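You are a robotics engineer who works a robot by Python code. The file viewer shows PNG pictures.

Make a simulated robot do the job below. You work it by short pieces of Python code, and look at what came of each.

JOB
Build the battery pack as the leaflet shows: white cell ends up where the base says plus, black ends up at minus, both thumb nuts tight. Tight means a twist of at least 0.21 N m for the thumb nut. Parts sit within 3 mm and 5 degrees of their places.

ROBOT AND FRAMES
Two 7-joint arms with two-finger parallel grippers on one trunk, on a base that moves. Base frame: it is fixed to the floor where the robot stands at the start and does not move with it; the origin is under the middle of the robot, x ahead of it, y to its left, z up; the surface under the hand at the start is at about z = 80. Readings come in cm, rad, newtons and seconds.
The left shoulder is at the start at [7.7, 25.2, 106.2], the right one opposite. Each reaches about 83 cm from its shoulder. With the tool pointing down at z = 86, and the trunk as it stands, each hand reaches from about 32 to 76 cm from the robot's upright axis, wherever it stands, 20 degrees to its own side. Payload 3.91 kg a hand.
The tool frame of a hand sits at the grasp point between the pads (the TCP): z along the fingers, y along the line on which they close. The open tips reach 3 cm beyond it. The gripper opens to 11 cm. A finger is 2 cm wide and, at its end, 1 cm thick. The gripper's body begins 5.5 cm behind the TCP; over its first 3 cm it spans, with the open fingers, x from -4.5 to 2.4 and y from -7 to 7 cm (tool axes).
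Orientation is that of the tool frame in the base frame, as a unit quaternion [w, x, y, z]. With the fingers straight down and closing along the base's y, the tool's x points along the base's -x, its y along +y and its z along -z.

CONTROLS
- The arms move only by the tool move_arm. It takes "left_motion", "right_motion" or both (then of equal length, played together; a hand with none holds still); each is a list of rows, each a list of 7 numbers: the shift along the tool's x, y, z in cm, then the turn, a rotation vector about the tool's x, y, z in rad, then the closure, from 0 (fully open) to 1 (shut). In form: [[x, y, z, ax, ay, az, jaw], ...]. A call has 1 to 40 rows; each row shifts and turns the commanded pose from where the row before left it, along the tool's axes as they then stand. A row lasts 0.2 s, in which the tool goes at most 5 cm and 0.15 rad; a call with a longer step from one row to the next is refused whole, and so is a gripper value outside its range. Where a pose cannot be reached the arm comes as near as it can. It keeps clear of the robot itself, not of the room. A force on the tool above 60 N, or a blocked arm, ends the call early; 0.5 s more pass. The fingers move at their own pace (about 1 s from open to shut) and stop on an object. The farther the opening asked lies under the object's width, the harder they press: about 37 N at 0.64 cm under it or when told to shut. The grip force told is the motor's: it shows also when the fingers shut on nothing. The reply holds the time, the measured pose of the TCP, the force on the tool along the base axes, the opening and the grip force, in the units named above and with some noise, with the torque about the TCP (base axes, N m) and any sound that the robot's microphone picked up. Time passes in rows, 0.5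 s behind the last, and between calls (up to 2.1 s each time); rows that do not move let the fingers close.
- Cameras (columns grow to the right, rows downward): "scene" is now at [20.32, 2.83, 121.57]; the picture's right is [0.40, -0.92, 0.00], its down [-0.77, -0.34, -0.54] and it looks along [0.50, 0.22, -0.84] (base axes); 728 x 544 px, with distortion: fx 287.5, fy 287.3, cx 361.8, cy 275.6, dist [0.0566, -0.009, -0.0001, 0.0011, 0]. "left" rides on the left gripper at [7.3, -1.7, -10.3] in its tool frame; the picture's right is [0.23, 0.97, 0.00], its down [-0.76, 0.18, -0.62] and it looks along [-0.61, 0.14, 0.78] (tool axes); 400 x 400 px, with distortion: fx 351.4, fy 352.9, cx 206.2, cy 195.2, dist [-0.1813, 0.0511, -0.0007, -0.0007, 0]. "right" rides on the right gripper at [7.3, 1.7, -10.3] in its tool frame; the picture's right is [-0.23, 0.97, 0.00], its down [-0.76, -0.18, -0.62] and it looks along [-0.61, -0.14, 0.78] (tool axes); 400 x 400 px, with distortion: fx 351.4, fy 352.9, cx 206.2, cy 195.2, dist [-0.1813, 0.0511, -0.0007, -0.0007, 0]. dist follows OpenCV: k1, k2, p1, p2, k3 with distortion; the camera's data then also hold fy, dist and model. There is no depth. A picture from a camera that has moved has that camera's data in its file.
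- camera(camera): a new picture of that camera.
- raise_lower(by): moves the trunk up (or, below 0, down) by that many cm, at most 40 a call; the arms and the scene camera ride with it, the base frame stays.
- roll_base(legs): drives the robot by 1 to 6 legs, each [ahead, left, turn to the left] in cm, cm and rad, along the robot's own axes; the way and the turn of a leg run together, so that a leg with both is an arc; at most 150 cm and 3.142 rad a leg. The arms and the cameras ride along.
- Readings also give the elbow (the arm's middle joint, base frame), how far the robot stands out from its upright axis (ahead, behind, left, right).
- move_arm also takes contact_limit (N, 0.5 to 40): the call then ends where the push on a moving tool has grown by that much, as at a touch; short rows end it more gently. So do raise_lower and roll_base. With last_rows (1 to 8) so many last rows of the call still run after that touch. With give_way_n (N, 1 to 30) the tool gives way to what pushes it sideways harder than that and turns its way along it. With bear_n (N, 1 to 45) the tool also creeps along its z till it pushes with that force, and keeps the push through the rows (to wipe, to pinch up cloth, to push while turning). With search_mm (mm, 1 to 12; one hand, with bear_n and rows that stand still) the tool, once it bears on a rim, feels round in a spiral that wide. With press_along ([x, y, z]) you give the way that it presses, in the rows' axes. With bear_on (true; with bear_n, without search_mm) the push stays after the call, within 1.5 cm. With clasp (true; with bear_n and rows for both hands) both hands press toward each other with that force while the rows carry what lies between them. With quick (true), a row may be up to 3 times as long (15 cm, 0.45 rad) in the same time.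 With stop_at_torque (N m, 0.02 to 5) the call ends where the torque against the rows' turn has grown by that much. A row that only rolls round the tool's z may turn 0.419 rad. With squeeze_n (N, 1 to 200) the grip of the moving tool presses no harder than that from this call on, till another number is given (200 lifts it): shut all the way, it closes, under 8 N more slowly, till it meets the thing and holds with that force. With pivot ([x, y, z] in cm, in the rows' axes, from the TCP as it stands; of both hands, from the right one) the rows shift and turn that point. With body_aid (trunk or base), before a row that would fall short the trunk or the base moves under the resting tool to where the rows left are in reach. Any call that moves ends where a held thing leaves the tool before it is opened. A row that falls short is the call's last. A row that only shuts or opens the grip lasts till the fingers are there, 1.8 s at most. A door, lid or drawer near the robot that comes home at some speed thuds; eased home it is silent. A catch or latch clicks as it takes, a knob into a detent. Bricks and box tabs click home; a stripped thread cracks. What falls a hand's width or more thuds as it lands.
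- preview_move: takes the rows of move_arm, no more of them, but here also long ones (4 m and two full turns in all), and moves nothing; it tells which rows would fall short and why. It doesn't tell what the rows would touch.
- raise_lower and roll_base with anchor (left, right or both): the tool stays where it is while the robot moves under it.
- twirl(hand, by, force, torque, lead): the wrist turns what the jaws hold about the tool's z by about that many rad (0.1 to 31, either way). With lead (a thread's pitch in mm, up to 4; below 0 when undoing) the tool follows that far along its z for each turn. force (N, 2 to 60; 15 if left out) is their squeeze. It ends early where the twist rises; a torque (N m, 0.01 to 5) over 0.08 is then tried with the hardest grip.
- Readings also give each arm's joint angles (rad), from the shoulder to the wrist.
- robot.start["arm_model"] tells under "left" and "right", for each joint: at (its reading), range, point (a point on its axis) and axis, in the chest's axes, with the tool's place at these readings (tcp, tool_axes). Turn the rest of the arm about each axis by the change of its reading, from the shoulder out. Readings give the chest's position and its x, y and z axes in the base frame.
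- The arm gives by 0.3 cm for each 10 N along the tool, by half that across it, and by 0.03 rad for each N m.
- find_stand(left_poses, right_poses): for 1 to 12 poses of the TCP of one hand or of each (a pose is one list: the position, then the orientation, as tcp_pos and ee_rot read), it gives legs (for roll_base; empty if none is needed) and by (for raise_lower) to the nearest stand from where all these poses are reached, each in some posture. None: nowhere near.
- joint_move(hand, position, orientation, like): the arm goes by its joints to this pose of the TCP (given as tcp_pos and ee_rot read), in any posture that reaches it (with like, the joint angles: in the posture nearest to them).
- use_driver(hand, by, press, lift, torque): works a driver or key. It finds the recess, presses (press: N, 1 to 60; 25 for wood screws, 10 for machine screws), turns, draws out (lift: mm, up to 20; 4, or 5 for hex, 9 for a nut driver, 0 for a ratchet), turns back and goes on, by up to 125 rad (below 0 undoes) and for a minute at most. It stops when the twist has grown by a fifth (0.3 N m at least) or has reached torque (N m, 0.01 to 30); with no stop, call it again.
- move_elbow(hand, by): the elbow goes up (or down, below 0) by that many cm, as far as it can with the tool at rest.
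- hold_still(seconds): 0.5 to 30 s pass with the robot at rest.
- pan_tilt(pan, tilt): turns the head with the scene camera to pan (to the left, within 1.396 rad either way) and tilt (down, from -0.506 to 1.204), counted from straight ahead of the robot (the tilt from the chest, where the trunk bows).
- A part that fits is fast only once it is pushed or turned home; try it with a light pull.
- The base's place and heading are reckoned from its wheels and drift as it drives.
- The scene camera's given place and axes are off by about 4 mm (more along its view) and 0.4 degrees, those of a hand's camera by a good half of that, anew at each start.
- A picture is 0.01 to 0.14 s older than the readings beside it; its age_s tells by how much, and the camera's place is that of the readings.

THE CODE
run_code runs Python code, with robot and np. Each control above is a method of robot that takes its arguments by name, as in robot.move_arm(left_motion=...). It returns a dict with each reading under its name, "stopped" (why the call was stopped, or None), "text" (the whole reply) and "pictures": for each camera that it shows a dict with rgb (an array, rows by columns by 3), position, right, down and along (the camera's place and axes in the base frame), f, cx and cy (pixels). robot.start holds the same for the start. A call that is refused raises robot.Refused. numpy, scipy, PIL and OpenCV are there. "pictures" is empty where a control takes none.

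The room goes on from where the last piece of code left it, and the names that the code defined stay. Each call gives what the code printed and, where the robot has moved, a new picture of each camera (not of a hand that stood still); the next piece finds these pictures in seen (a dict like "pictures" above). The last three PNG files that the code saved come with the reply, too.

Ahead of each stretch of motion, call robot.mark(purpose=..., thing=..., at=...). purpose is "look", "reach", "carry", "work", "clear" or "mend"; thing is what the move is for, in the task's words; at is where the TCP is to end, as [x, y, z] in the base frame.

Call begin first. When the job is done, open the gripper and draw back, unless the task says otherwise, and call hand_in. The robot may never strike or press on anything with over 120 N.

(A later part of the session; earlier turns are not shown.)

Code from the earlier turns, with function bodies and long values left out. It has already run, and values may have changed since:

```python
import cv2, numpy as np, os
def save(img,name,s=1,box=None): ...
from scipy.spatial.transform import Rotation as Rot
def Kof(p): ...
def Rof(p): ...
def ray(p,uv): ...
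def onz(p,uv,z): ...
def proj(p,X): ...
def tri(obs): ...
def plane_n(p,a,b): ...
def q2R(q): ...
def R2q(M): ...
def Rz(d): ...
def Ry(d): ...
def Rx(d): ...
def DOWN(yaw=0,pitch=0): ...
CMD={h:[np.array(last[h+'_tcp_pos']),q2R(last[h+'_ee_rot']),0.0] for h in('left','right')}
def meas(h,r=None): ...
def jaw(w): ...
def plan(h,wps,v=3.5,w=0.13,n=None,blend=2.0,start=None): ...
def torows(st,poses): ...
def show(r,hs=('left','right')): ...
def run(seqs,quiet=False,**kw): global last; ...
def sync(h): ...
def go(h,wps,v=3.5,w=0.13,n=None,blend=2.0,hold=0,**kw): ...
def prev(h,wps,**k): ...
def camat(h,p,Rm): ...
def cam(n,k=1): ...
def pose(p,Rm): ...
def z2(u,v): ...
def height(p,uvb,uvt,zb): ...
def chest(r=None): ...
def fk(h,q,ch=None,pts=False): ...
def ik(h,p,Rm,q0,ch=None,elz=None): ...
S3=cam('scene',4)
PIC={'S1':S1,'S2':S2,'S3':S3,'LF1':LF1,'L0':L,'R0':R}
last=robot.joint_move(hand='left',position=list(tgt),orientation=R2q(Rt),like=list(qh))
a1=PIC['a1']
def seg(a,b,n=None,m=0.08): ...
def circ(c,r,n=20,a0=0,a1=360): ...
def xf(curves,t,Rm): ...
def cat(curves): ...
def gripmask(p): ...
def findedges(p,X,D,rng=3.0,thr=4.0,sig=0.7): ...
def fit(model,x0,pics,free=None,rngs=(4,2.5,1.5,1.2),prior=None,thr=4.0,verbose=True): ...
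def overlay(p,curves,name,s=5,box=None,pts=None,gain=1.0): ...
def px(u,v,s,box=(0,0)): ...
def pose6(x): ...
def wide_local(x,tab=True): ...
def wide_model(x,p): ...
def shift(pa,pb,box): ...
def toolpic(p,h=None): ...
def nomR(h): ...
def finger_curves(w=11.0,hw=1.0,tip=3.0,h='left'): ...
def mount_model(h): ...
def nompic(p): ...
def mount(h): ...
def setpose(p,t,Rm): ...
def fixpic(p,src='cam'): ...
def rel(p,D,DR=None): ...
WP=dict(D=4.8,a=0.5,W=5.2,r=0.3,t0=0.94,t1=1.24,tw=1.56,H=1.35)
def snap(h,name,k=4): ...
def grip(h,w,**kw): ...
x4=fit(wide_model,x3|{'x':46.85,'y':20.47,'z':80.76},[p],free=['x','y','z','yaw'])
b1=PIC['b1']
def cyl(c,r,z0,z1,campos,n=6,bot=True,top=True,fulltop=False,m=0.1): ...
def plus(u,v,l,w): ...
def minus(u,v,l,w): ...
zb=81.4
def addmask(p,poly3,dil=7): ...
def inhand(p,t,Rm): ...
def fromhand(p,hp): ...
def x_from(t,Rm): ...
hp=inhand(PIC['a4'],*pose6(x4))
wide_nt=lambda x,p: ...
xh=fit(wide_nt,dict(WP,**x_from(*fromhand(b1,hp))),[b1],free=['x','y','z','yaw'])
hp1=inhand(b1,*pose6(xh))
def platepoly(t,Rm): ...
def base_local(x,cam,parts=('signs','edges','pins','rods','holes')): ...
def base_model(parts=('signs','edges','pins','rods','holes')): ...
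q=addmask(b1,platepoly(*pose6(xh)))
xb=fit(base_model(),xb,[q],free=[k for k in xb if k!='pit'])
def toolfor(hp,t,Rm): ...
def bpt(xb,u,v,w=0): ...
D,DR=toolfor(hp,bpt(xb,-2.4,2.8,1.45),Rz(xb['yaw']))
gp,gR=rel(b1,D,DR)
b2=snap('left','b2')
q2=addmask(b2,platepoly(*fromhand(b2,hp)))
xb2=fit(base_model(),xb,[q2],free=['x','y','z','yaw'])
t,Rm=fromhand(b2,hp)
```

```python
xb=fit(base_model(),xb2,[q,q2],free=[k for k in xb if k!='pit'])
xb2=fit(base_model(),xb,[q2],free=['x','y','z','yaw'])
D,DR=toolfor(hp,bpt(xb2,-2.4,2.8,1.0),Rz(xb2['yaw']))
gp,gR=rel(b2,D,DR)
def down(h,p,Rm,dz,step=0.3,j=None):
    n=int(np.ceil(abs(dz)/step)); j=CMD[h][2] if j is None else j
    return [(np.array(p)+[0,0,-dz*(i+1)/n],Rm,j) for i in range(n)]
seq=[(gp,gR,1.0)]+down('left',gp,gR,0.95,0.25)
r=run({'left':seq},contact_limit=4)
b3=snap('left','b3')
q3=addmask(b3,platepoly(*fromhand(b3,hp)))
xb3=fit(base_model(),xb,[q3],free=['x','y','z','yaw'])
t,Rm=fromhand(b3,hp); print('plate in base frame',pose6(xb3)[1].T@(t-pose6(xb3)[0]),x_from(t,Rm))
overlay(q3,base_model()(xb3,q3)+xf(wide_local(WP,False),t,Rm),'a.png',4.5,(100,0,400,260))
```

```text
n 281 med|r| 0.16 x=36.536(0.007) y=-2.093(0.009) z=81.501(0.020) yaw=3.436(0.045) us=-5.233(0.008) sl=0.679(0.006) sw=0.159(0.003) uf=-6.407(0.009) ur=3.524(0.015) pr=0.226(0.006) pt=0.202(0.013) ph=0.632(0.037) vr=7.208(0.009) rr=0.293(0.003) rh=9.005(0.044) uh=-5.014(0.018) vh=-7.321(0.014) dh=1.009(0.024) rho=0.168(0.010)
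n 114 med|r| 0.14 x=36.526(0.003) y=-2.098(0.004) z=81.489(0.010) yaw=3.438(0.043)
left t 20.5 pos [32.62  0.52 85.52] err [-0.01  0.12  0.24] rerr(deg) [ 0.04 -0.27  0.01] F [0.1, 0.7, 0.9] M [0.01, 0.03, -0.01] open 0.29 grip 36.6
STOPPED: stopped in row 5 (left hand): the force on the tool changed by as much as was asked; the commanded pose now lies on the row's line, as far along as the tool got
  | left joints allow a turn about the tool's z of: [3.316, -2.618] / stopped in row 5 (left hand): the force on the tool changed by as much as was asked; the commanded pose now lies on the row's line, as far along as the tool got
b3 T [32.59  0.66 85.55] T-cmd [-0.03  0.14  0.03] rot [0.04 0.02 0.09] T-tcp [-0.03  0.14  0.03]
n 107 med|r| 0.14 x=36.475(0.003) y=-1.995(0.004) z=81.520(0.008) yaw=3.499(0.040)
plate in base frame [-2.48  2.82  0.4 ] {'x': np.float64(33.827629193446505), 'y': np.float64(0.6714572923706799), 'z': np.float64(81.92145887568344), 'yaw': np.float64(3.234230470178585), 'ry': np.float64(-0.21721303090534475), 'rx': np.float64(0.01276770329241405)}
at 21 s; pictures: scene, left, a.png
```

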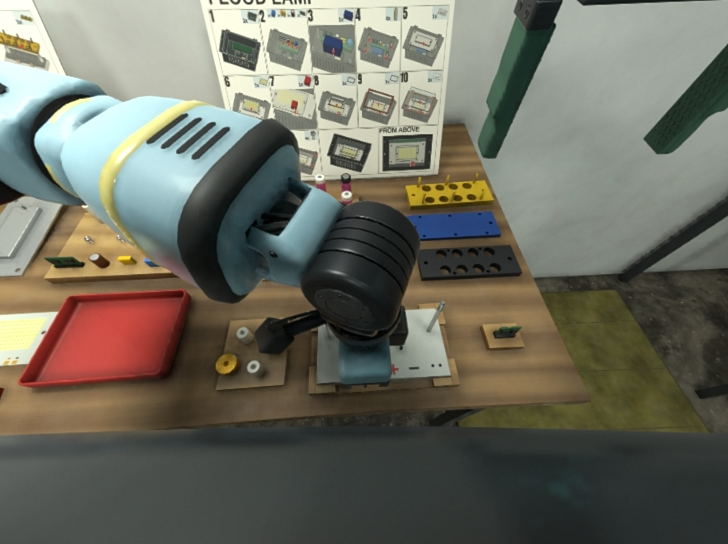

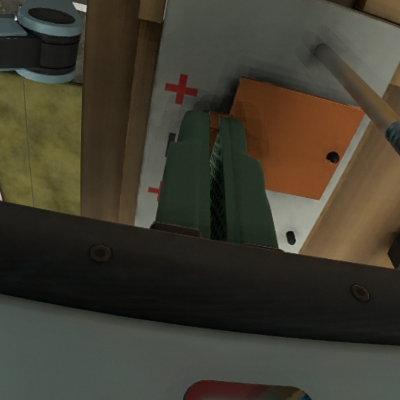

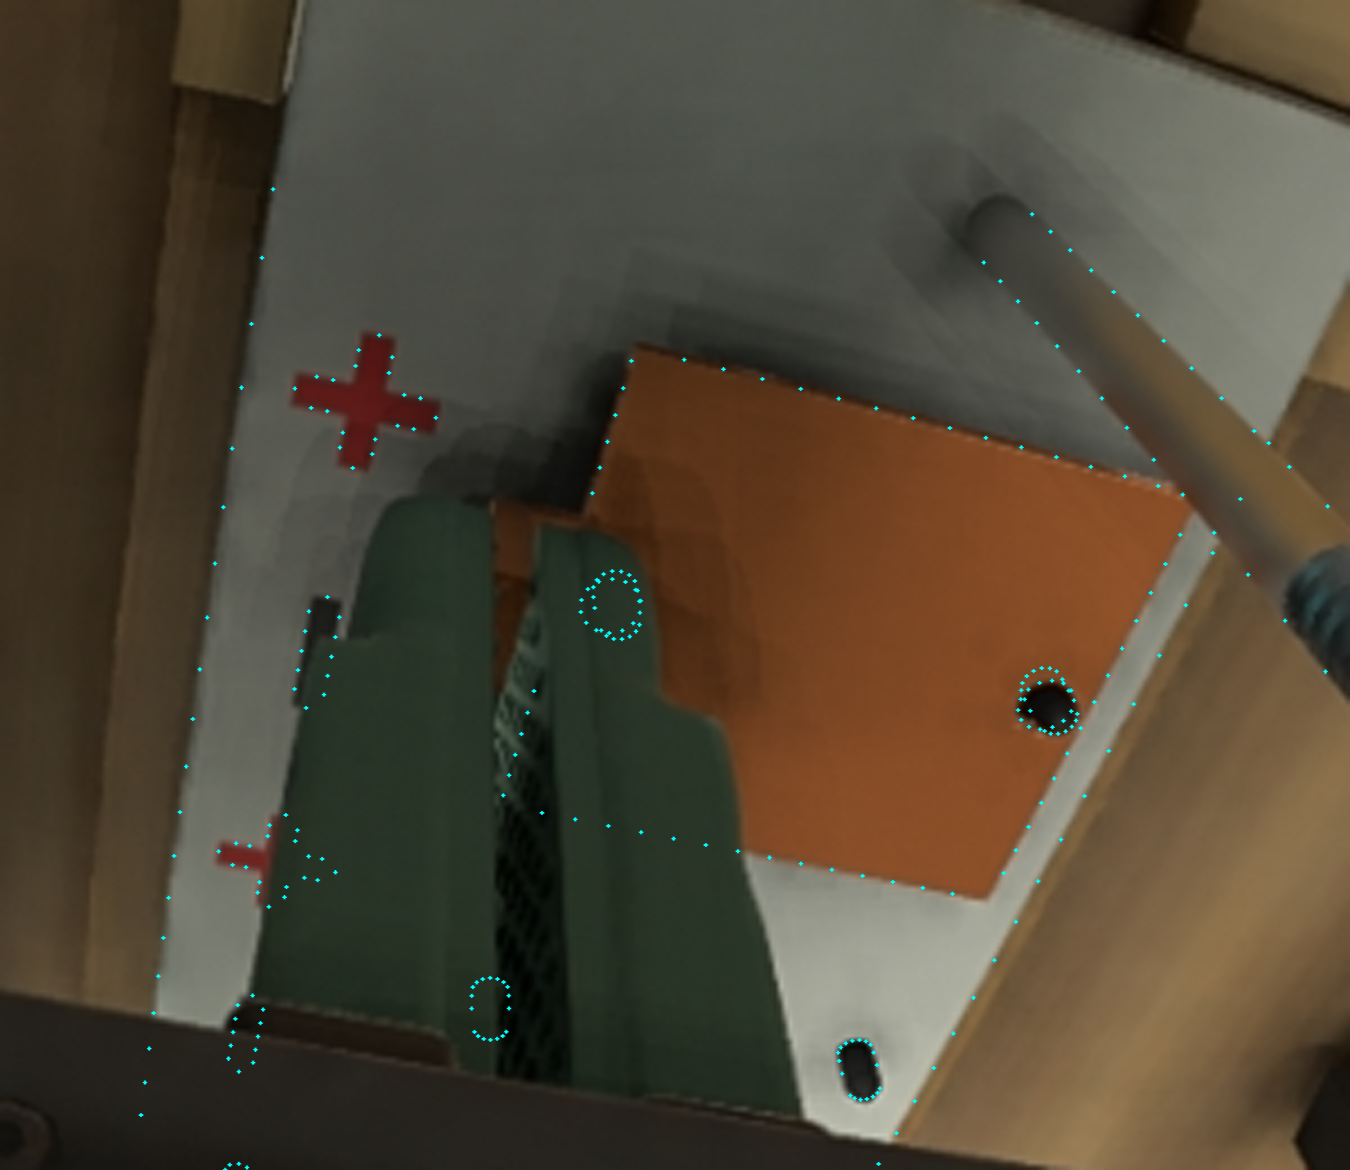

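```python
CMD['left'][0]=np.array([gp[0],gp[1],b3['T'][2]+0.1]);CMD['left'][1]=gR
def run(seqs,quiet=False,**kw):
    global last
    N=max(len(s) for s in seqs.values()); args={}; st={h:list(CMD[h]) for h in seqs}
    for h,s in seqs.items():
        s=list(s)+[s[-1]]*(N-len(s)); args[h+'_motion']=torows(CMD[h],s)
    off={h:meas(h)[0]-CMD[h][0] for h in seqs}
    r=robot.move_arm(**args,**kw); last=r
    for h,s in seqs.items(): CMD[h]=[np.array(s[-1][0]),s[-1][1],s[-1][2]]
    if not quiet: show(r,tuple(seqs))
    if r['stopped'] or 'bear_n' in kw or 'give_way_n' in kw:
        for h,s in seqs.items():
            pm=meas(h)[0]-np.clip(off[h],-0.25,0.25); best=None; A=st[h]
            for B in s:
                d=B[0]-A[0]; f=np.clip(np.dot(pm-A[0],d)/max(np.dot(d,d),1e-9),0,1); c=A[0]+f*d; e=np.linalg.norm(pm-c)
                if best is None or e<best[0]: best=(e,c,A[1]@Rot.from_rotvec(f*Rot.from_matrix(A[1].T@B[1]).as_rotvec()).as_matrix(),B[2])
                A=B
            ok=best[0]<0.3 and 'search_mm' not in kw and 'give_way_n' not in kw
            CMD[h]=[best[1] if ok else pm,best[2] if 'give_way_n' not in kw else meas(h)[1],best[3]]
    return r
robot.mark(purpose='clear',thing='wide copper plate',at=[32.6,0.5,96])
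p0,R0_=CMD['left'][:2]
s=[(p0,R0_,jaw(1.6))]*2
s+=plan('left',[(p0+[0,0,3],None,jaw(2.0)),(p0+[0,0,10],None,jaw(6))],start=(p0,R0_,jaw(1.6)),v=3)
r=run({'left':s})
b4=snap('left','b4')
xb4=fit(base_model(('signs','edges','rods','holes')),xb,[b4],free=['x','y','z','yaw'])
xp=fit(wide_model,dict(WP,**x_from(bpt(xb4,-2.4,2.8,0.2),Rz(xb4['yaw']))),[b4],free=['x','y','z','yaw'])
print('plate in base frame',pose6(xb4)[1].T@(pose6(xp)[0]-pose6(xb4)[0]))
overlay(b4,base_model()(xb4,b4)+wide_model(xp,b4),'a.png',6,(130,0,350,200))
```

```text
left t 22.7 pos [32.57  0.36 95.72] err [-0.06 -0.04  0.07] rerr(deg) [-0.12 -0.12 -0.15] F [0.0, 0.2, 0.0] M [0.02, 0.02, 0.0] open 5.96 grip 0.1
  | left joints allow a turn about the tool's z of: [3.316, -2.793]
b4 T [32.52  0.45 95.73] T-cmd [-0.11  0.05  0.08] rot [-0.09  0.03 -0.04] T-tcp [-0.05  0.09  0.01]
n 172 med|r| 0.09 x=36.500(0.003) y=-2.204(0.004) z=81.582(0.012) yaw=3.183(0.034)
n 93 med|r| 0.14 x=33.871(0.011) y=0.459(0.011) z=81.779(0.033) yaw=2.955(0.117)
plate in base frame [-2.48  2.81  0.2 ]
at 23 s; pictures: scene, left, a.png
```

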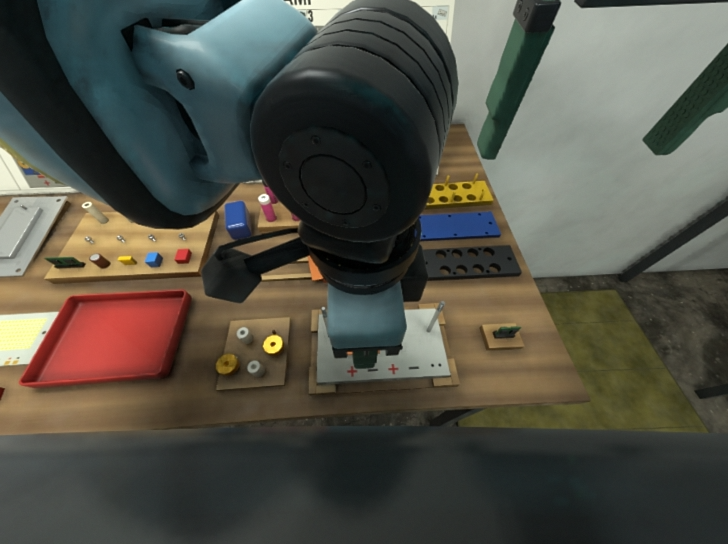

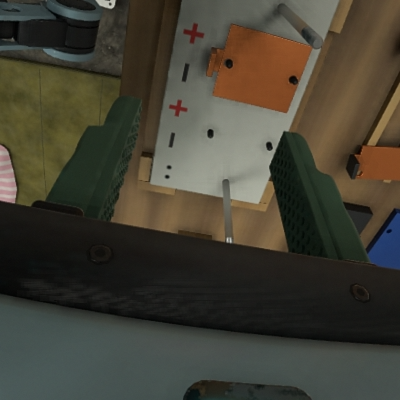

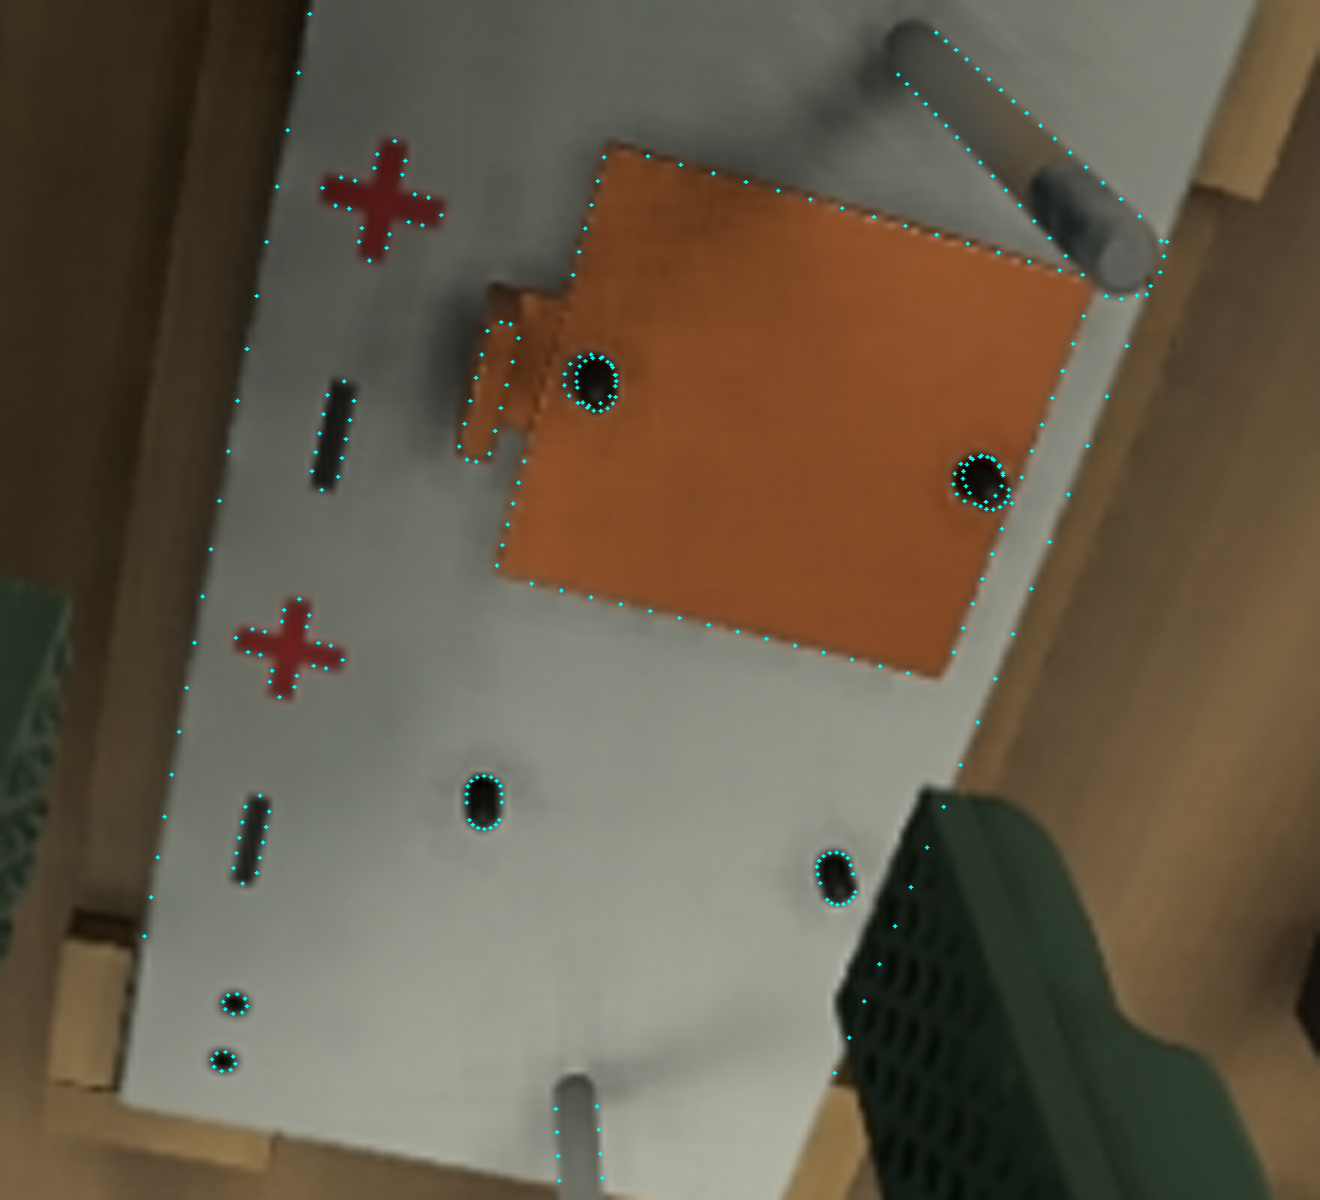

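```python
hf=onz(a1,px(552,704,3.5),80.78);hr=onz(a1,px(728,726,3.5),80.78)
x2=fit(wide_model,dict(WP,x=hf[0],y=hf[1],z=80.78,yaw=np.degrees(np.arctan2(*(hr-hf)[1::-1]))),[a1],free=['x','y','yaw'])
TABU=-1.215
g=bpt(x2,TABU,0,3.65); print(g)
def plan2(wl,wr,**k):
    n=max(len(plan('left',wl,**k)),len(plan('right',wr,**k)))
    return {'left':plan('left',wl,n=n,**k),'right':plan('right',wr,n=n,**k)}
def prev2(seqs):
    N=max(len(s) for s in seqs.values())
    r=robot.preview_move(**{h+'_motion':torows(CMD[h],list(s)+[s[-1]]*(N-len(s))) for h,s in seqs.items()}); print(N,r['text'])
seqs=plan2([((33.5,12,99),),((35,29,99),DOWN(-86.5),jaw(9))],[((44,-3,102),DOWN(60)),(g+[0,0,5],DOWN(x2['yaw']+90),jaw(8))],blend=6)
prev2(seqs)
```

```text
n 98 med|r| 0.15 x=47.362(0.007) y=6.386(0.008) yaw=14.797(0.190)
[46.19  6.08 84.43]
17 right hand would fall short: row 13, 14, 15, 16, 17 (row 13: joint 7 at its end (1 is at the shoulder); short by 1.3 cm and 0.07 rad; another posture of the arm reaches the last pose; with body_aid the robot looks for a place from which the rows are in reach)
at 23 s; pictures: scene
```

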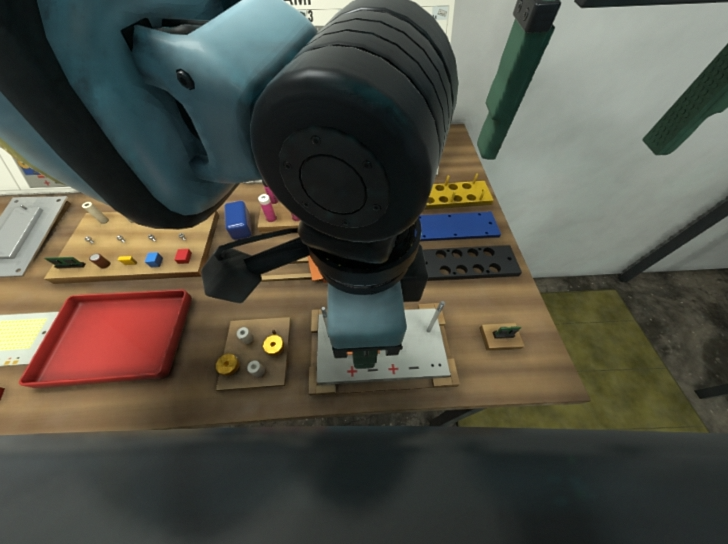

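```python
R1=PIC['R1']; fixpic(R1,'cam')
ha=onz(R1,px(770,254,3),81.2);hb=onz(R1,px(438,344,3),81.2); print(ha,hb,np.linalg.norm(ha-hb))
cB=(ha+hb)/2; yB=np.degrees(np.arctan2(*(ha-hb)[1::-1]))-90; print(cB,yB)
seqs=plan2([((42,4.5,96),),(g+[0,0,4.5],DOWN(x2['yaw']-90),jaw(7))],[((cB[0],cB[1]-2,104),DOWN(yB-90))],blend=4)
prev2(seqs)
```

```text
[ 49.75 -10.43  81.2 ] [ 50.57 -24.72  81.2 ] 14.31732440428414
[ 50.16 -17.57  81.2 ] 3.2652855318033147
14 every row is in reach
at 23 s; pictures: scene
```

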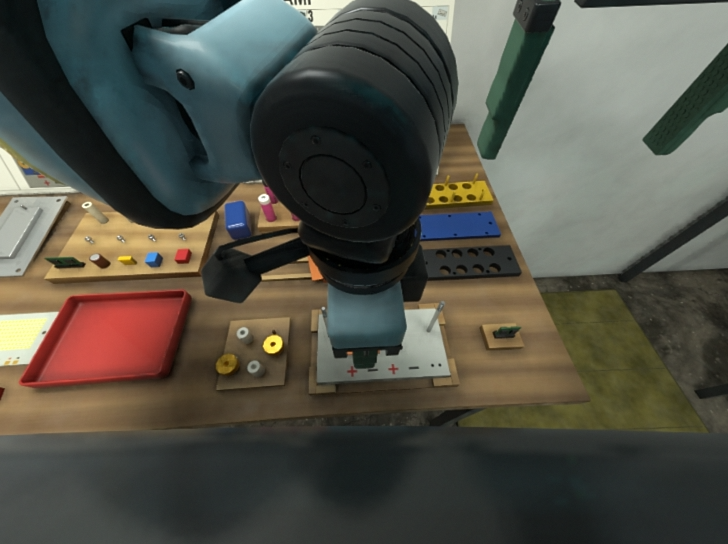

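```python
robot.mark(purpose='reach',thing='second wide copper plate',at=list(g))
r=run(seqs)
c1=snap('left','c1'); k1=snap('right','k1')
x2b=fit(wide_model,x2,[c1],free=['x','y','z','yaw'])
overlay(c1,wide_model(x2b,c1),'a.png')
```

```text
left t 26.5 pos [46.28  6.2  88.99] err [0.09 0.12 0.06] rerr(deg) [ 0.09 -0.07 -0.  ] F [0.2, -0.3, -1.2] M [-0.02, -0.01, 0.01] open 6.98 grip 0.0
right t 26.5 pos [ 49.96 -19.54 104.18] err [-0.2   0.03  0.18] rerr(deg) [ 0.   -0.16 -0.02] F [0.8, -0.1, -0.2] M [0.0, 0.01, 0.01] open 11.01 grip 0.0
  | left joints allow a turn about the tool's z of: [3.142, -3.316] / right joints allow a turn about the tool's z of: [3.665, -2.443]
c1 T [46.22  6.15 88.91] T-cmd [ 0.03  0.08 -0.02] rot [ 0.07 -0.09  0.11] T-tcp [-0.06 -0.05 -0.08]
k1 T [ 50.17 -19.43 104.06] T-cmd [0.   0.14 0.06] rot [ 0.   -0.24 -0.14] T-tcp [ 0.21  0.11 -0.12]
n 92 med|r| 0.10 x=47.281(0.006) y=6.276(0.007) z=80.773(0.017) yaw=14.560(0.087)
at 27 s; pictures: scene, right, left, a.png
```

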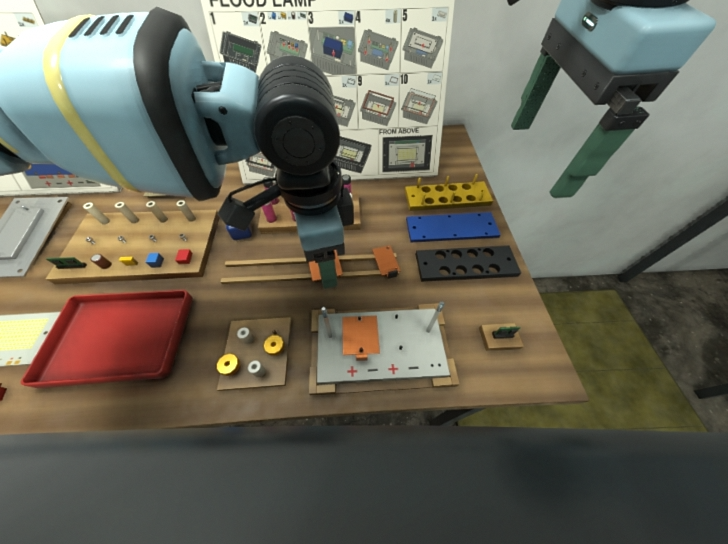

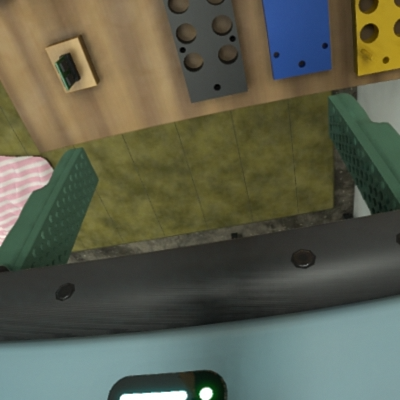

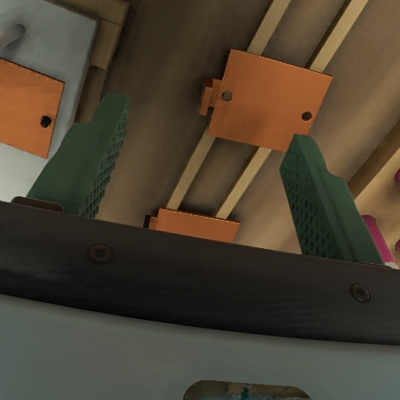

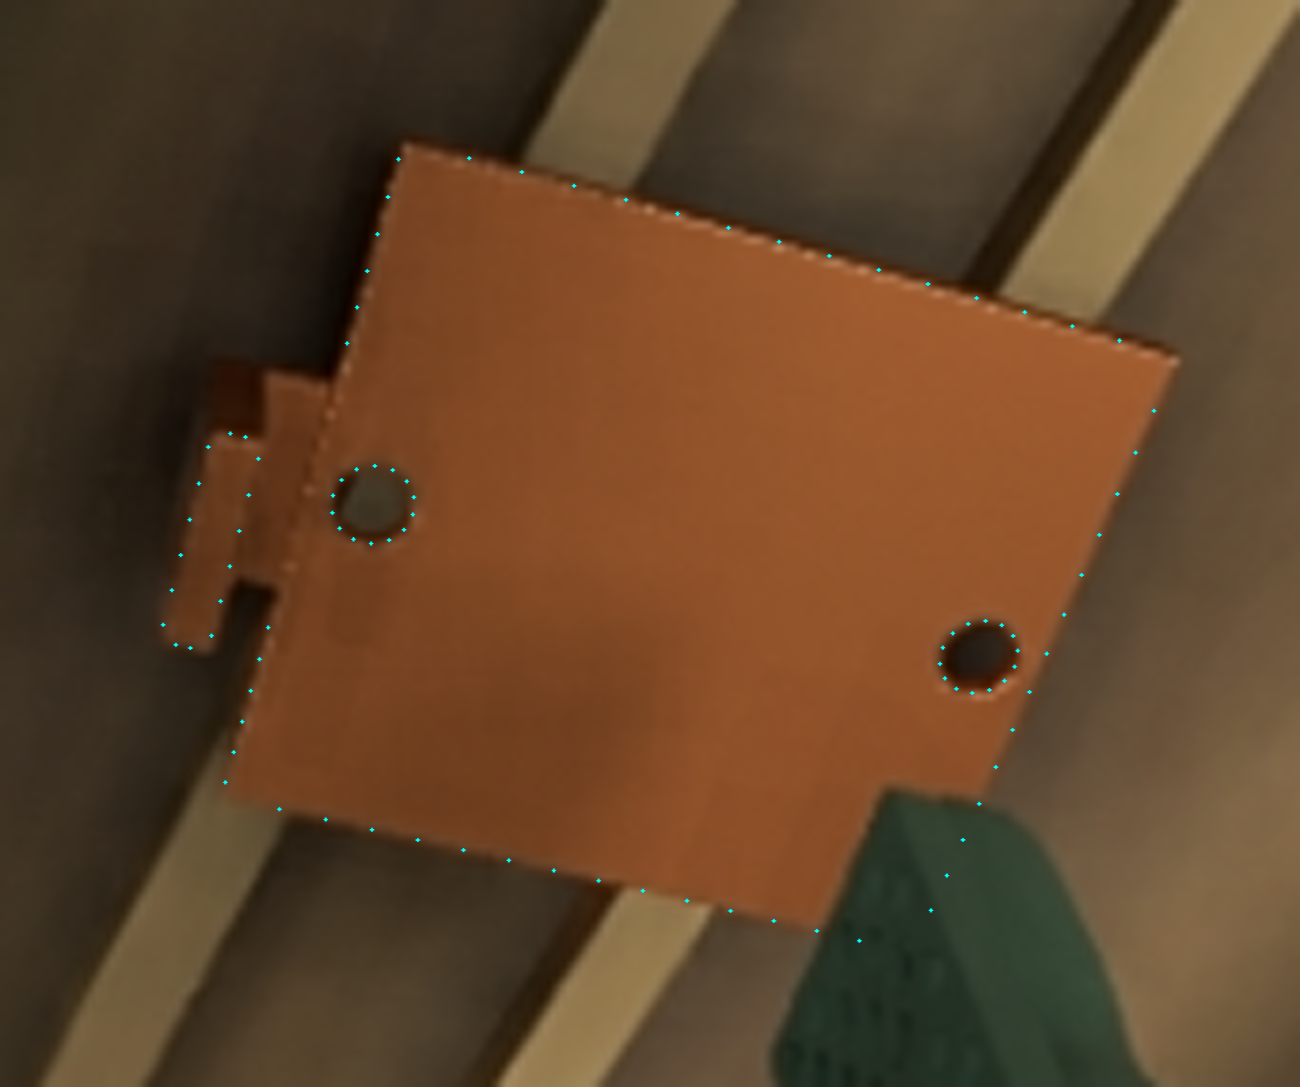

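```python
g=bpt(x2b,TABU,0,3.72); gp,gR=rel(c1,g,DOWN(x2b['yaw']-90))
s=plan('left',[(gp,gR,jaw(1.4))],v=1.5)+[(gp,gR,1.0)]*2
r=run({'left':s})
c2=snap('left','c2')
x2c=fit(wide_nt,x2b,[c2],free=['x','y','z','yaw'])
hp=inhand(c2,*pose6(x2c)); print(hp[0],np.degrees(Rot.from_matrix(hp[1]@DOWN(-90)).as_rotvec()))
overlay(c2,wide_nt(x2c,c2),'a.png')
```

```text
left t 28.6 pos [46.07  5.98 84.32] err [-0.01  0.09 -0.2 ] rerr(deg) [ 0.07 -0.09  0.09] F [0.1, 0.4, -0.7] M [-0.01, 0.0, 0.01] open 0.3 grip 37.4
  | left joints allow a turn about the tool's z of: [3.142, -2.793]
c2 T [46.06  5.98 84.29] T-cmd [-0.02  0.09 -0.23] rot [ 0.16 -0.07  0.11] T-tcp [-0.01 -0.   -0.03]
n 61 med|r| 0.08 x=47.240(0.008) y=6.249(0.006) z=80.691(0.014) yaw=14.523(0.087)
[-0.04  1.21  3.6 ] [ 0.   -0.09  0.04]
at 29 s; pictures: scene, left, a.png
```

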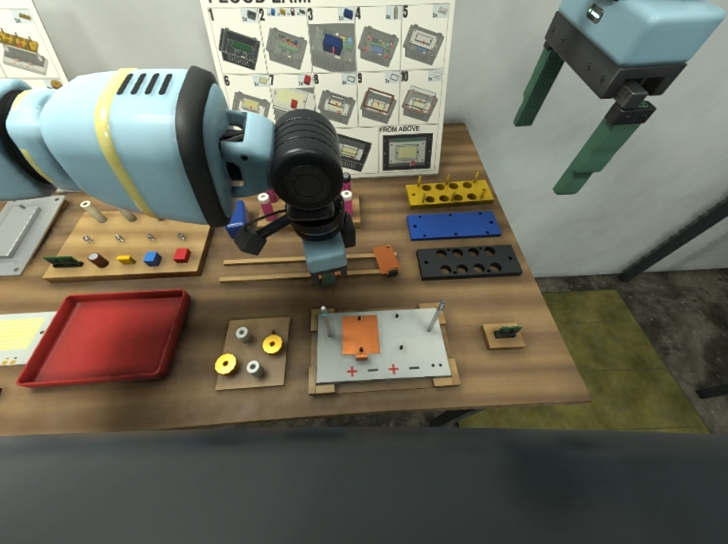

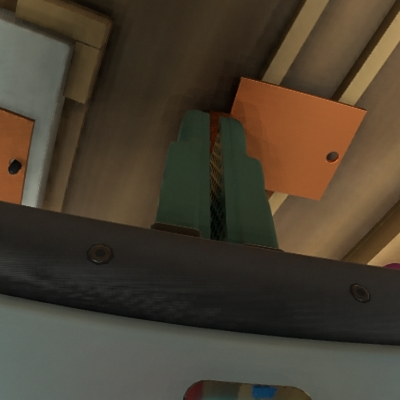

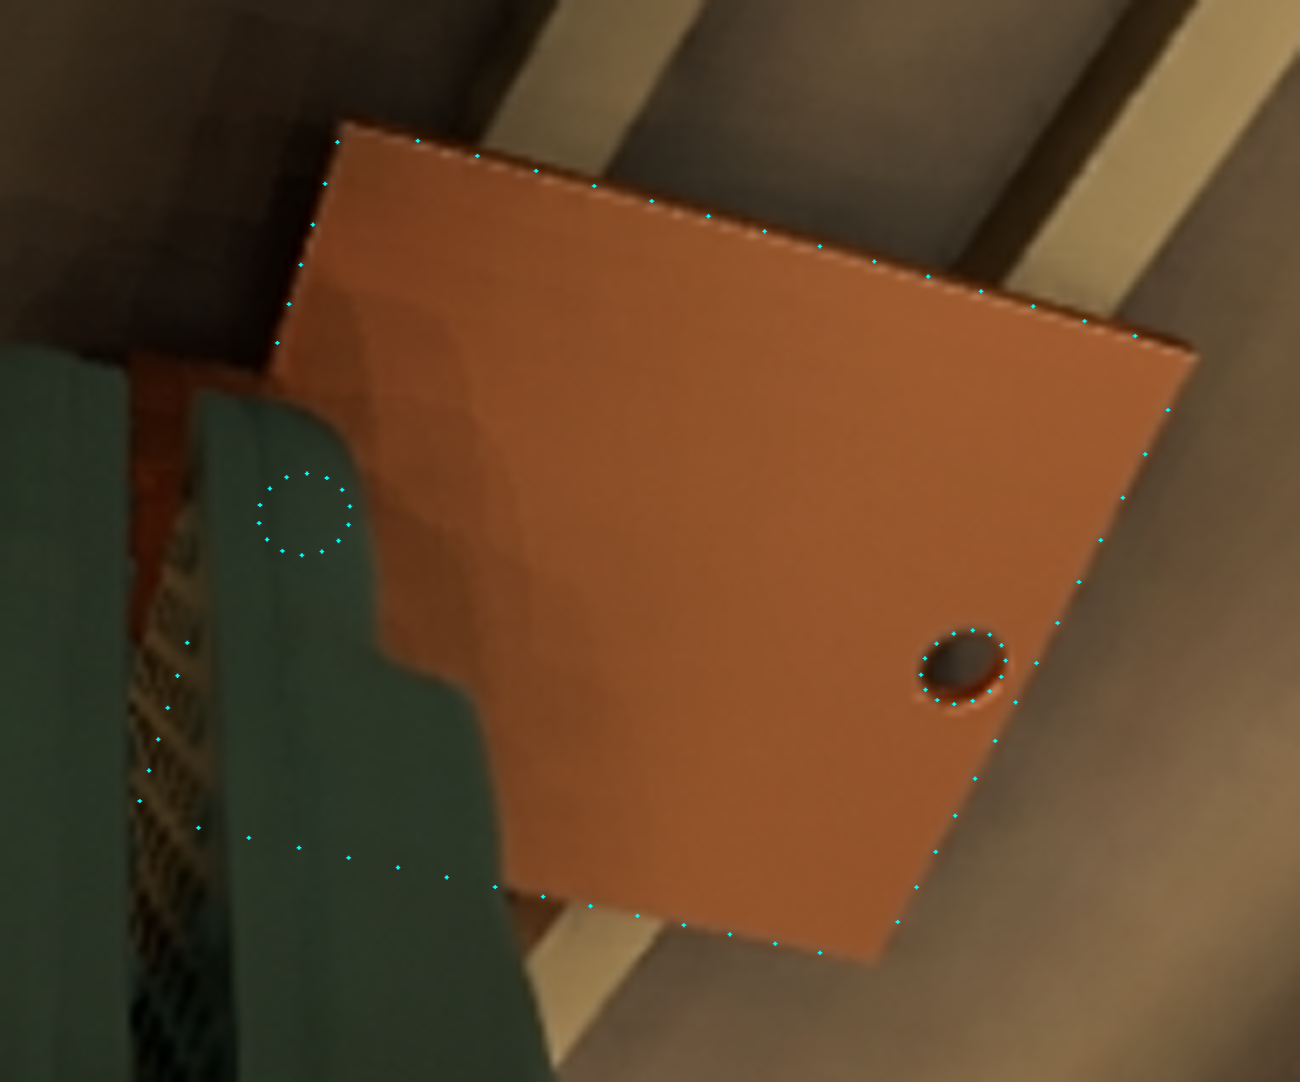

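```python
XB=dict(xb,x=36.51,y=-2.09,z=81.52,yaw=3.42,rh=8.95)
D,DR=toolfor(hp,bpt(XB,-2.4,-2.8,1.7),Rz(XB['yaw']))
robot.mark(purpose='carry',thing='second wide copper plate',at=list(D-[0,0,1.5]))
p0=CMD['left'][0]
wps=[(p0+[0,0,5],),(D+[0,0,2.5],DR),(D,DR)]
s=plan('left',wps,v=2.5,blend=3); prev2({'left':s})
r=run({'left':s})
c3=snap('left','c3')
def rel_base(p,hp,xb0,poly,parts=('signs','edges','pins','rods','holes'),extra=None):
    q=addmask(p,poly)
    m=base_model(parts)
    mm=m if extra is None else (lambda x,p_:m(x,p_)+extra(x,p_))
    xb_=fit(mm,xb0,[q],free=['x','y','z','yaw'],rngs=(5,3,1.5,1.2))
    t,Rm=fromhand(p,hp); tb,Rb=pose6(xb_)
    print('part in base frame',Rb.T@(t-tb),np.degrees(Rot.from_matrix(Rb.T@Rm).as_rotvec()))
    return xb_,q,mm
plate1=lambda x,p:xf(xf(wide_local(WP,False)[:5],np.array([-2.48,2.81,0.2]),Rz(-0.2)),*pose6(x))
xc,q,mm=rel_base(c3,hp,XB,platepoly(*fromhand(c3,hp)),parts=('signs','edges','rods','holes'),extra=plate1)
overlay(q,mm(xc,q)+xf(wide_local(WP,False),*fromhand(c3,hp)),'a.png',4.5,(100,0,400,260))
```

```text
12 every row is in reach
left t 31.4 pos [32.99 -5.14 86.84] err [-0.08 -0.07  0.02] rerr(deg) [-0.01  0.08  0.11] F [0.2, 0.1, -0.9] M [0.0, 0.01, -0.02] open 0.3 grip 36.7
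  | left joints allow a turn about the tool's z of: [3.316, -2.618]
c3 T [33.06 -4.94 86.65] T-cmd [-0.    0.13 -0.16] rot [0.08 0.1  0.14] T-tcp [ 0.07  0.2  -0.19]
n 90 med|r| 0.11 x=36.608(0.003) y=-2.052(0.005) z=81.475(0.010) yaw=3.316(0.048)
part in base frame [-2.5  -2.7   1.58] [0.08 0.1  0.25]
at 31 s; pictures: scene, left, a.png
```

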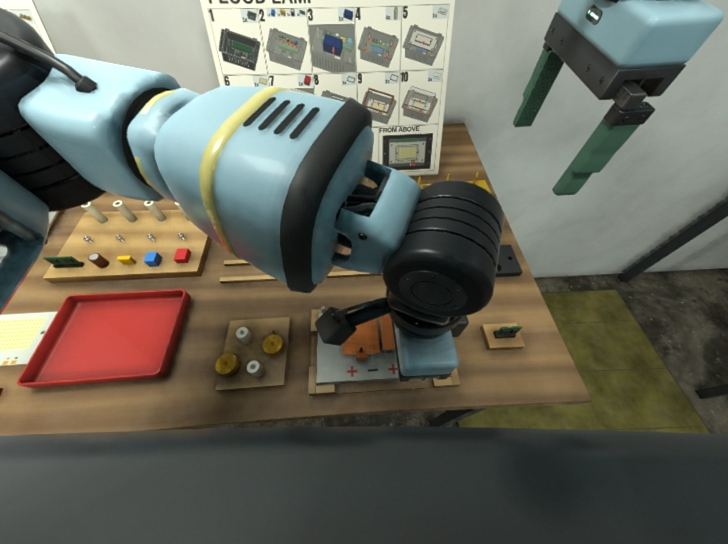

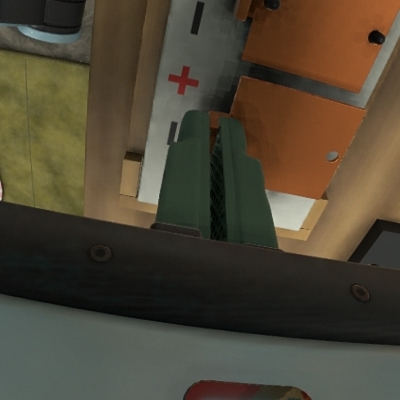

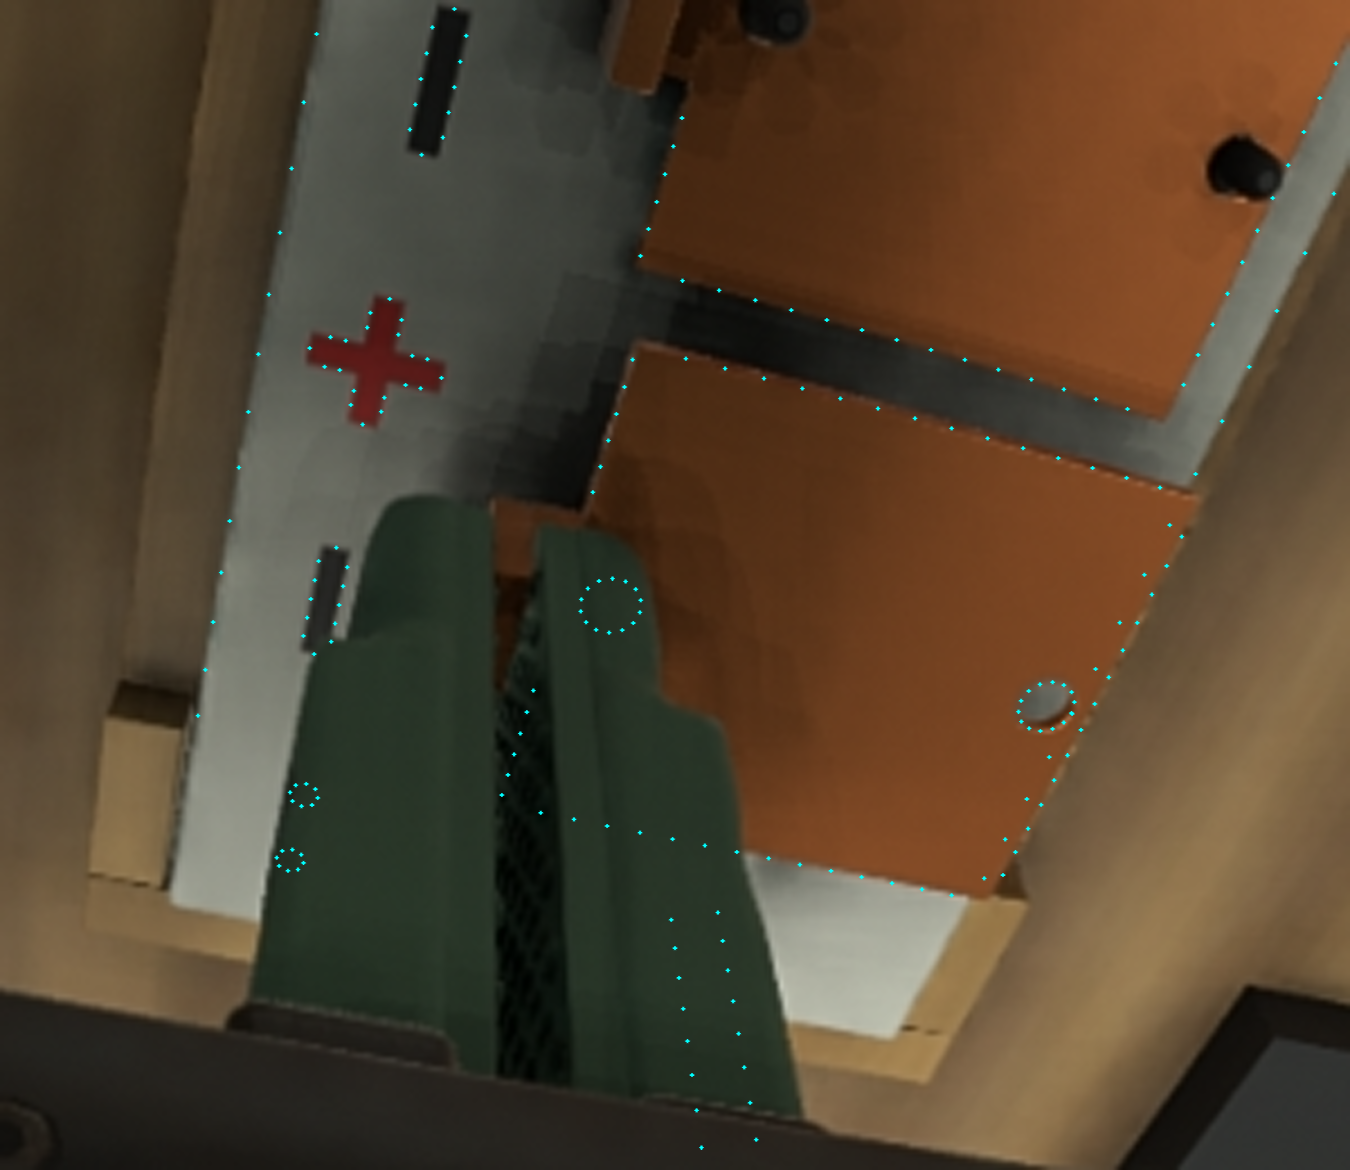

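```python
D,DR=toolfor(hp,bpt(xc,-2.38,-2.8,1.2),Rz(xc['yaw']))
gp,gR=rel(c3,D,DR)
seq=[(gp,gR,1.0)]+down('left',gp,gR,1.05,0.22)
r=run({'left':seq},contact_limit=4)
c4=snap('left','c4')
xc4,q,mm=rel_base(c4,hp,XB,platepoly(*fromhand(c4,hp)),parts=('signs','edges','rods','holes'),extra=plate1)
overlay(q,mm(xc4,q)+xf(wide_local(WP,False),*fromhand(c4,hp)),'a.png',4.5,(100,0,400,260))
```

```text
left t 33.3 pos [33.28 -5.23 85.61] err [ 0.1  -0.08  0.23] rerr(deg) [0.06 0.18 0.36] F [-0.3, 0.0, 0.0] M [-0.02, 0.01, 0.0] open 0.3 grip 36.7
STOPPED: stopped in row 6 (left hand): the force on the tool changed by as much as was asked; the commanded pose now lies on the row's line, as far along as the tool got
  | left joints allow a turn about the tool's z of: [3.316, -2.618] / stopped in row 6 (left hand): the force on the tool changed by as much as was asked; the commanded pose now lies on the row's line, as far along as the tool got
c4 T [33.26 -5.12 85.61] T-cmd [0.07 0.04 0.03] rot [0.09 0.2  0.42] T-tcp [-0.02  0.11  0.  ]
n 92 med|r| 0.12 x=36.653(0.003) y=-2.135(0.004) z=81.566(0.008) yaw=3.570(0.043)
part in base frame [-2.37 -2.8   0.45] [0.02 0.1  0.03]
at 33 s; pictures: scene, left, a.png
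```

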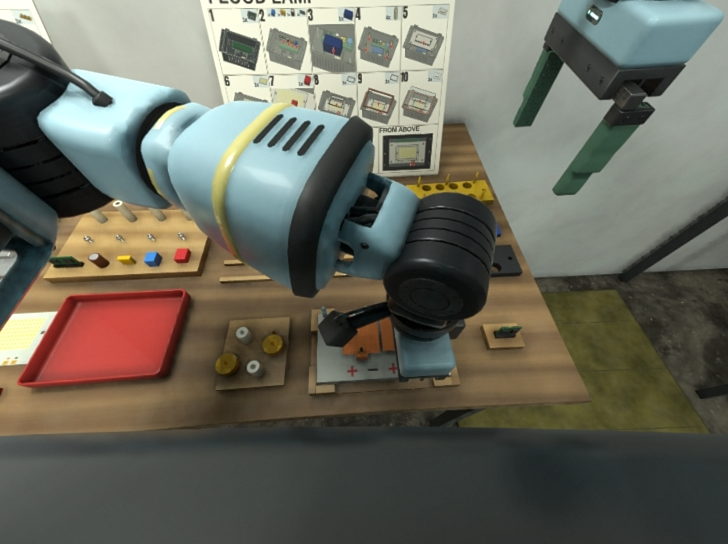

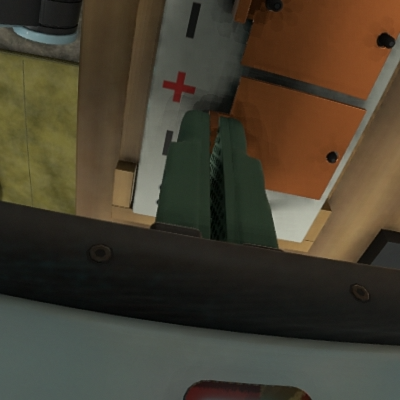

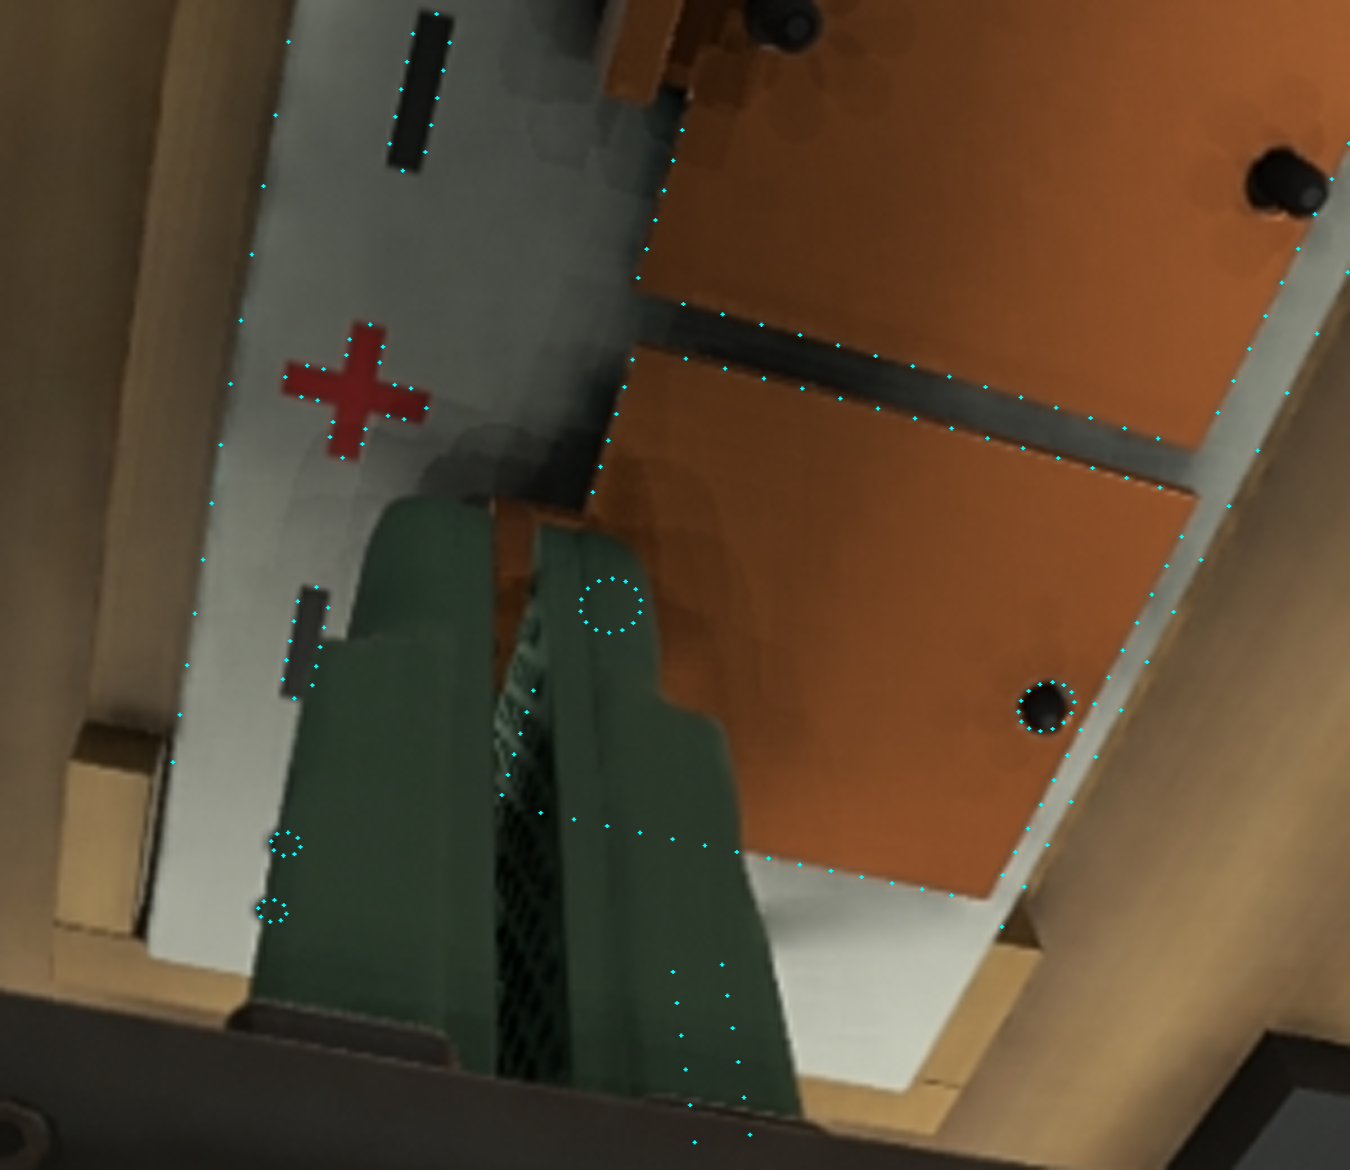

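```python
def holder_local(x,kind):
    Lh,Wh=x['L']/2,x['W']/2
    o=[seg((s*Wh,-Lh,0),(s*Wh,Lh,0),40,0.03) for s in(-1,1)]+[seg((-Wh,s*Lh,0),(Wh,s*Lh,0),12) for s in(-1,1)]
    o+=[circ((0,s*7.2,0),x['rr'],12) for s in(-1,1)]
    if kind in('black','yellow'):
        o+=[circ((s*x['cu'],v,0),x['cr'],20) for s in(-1,1) for v in(-4.2,-1.4,1.4,4.2)]
    if kind=='black': o+=[circ((s*2.4,v,0),x['hr'],10) for s in(-1,1) for v in(-2.8,2.8)]
    if kind=='blue': o+=[circ((s*x['pu'],v*x['pv'],0),x['hr'],10) for s in(-1,1) for v in(-1,0,1)]
    return o
def holder_model(kind): return lambda x,p:xf(holder_local(x,kind),*pose6(x))
for uv in[(392,289),(780,178),(809,312),(442,408),(688,233),(708,310),(491,288),(517,360)]:
    X=onz(R1,px(*uv,3),81.1); print(Rz(yB).T@(X-cB))
xk=dict(x=cB[0],y=cB[1],z=81.1,yaw=yB,L=17.2,W=6.4,rr=0.38,cu=1.7,cr=1.0,hr=0.3)
xk=fit(holder_model('black'),xk,[R1],rngs=(5,3,2,1.5,1.2))
overlay(R1,holder_model('black')(xk,R1),'a.png',gain=1.5)
xk1=fit(holder_model('black'),xk,[k1],rngs=(5,3,2,1.5,1.2))
overlay(k1,holder_model('black')(xk1,k1),'b.png',8,(140,0,280,120),gain=1.5)
```

```text
[-2.85 -8.11 -0.1 ]
[-2.92  8.18 -0.1 ]
[ 2.96  8.23 -0.1 ]
[ 2.97 -8.16 -0.1 ]
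[-1.69  4.17 -0.1 ]
[ 1.75  4.17 -0.1 ]
[-1.68 -4.16 -0.1 ]
[ 1.72 -4.21 -0.1 ]
n 273 med|r| 0.11 x=50.115(0.035) y=-17.604(0.011) z=80.879(0.084) yaw=3.353(0.051) L=16.648(0.038) W=6.291(0.017) rr=0.441(0.027) cu=1.888(0.008) cr=0.939(0.005) hr=0.058(0.015)
n 183 med|r| 0.06 x=50.126(0.005) y=-17.766(0.015) z=80.912(0.056) yaw=3.257(0.067) L=16.617(0.029) W=5.901(0.014) rr=0.320(0.009) cu=1.700(0.006) cr=0.955(0.004) hr=0.263(0.007)
at 33 s; pictures: a.png, b.png
```

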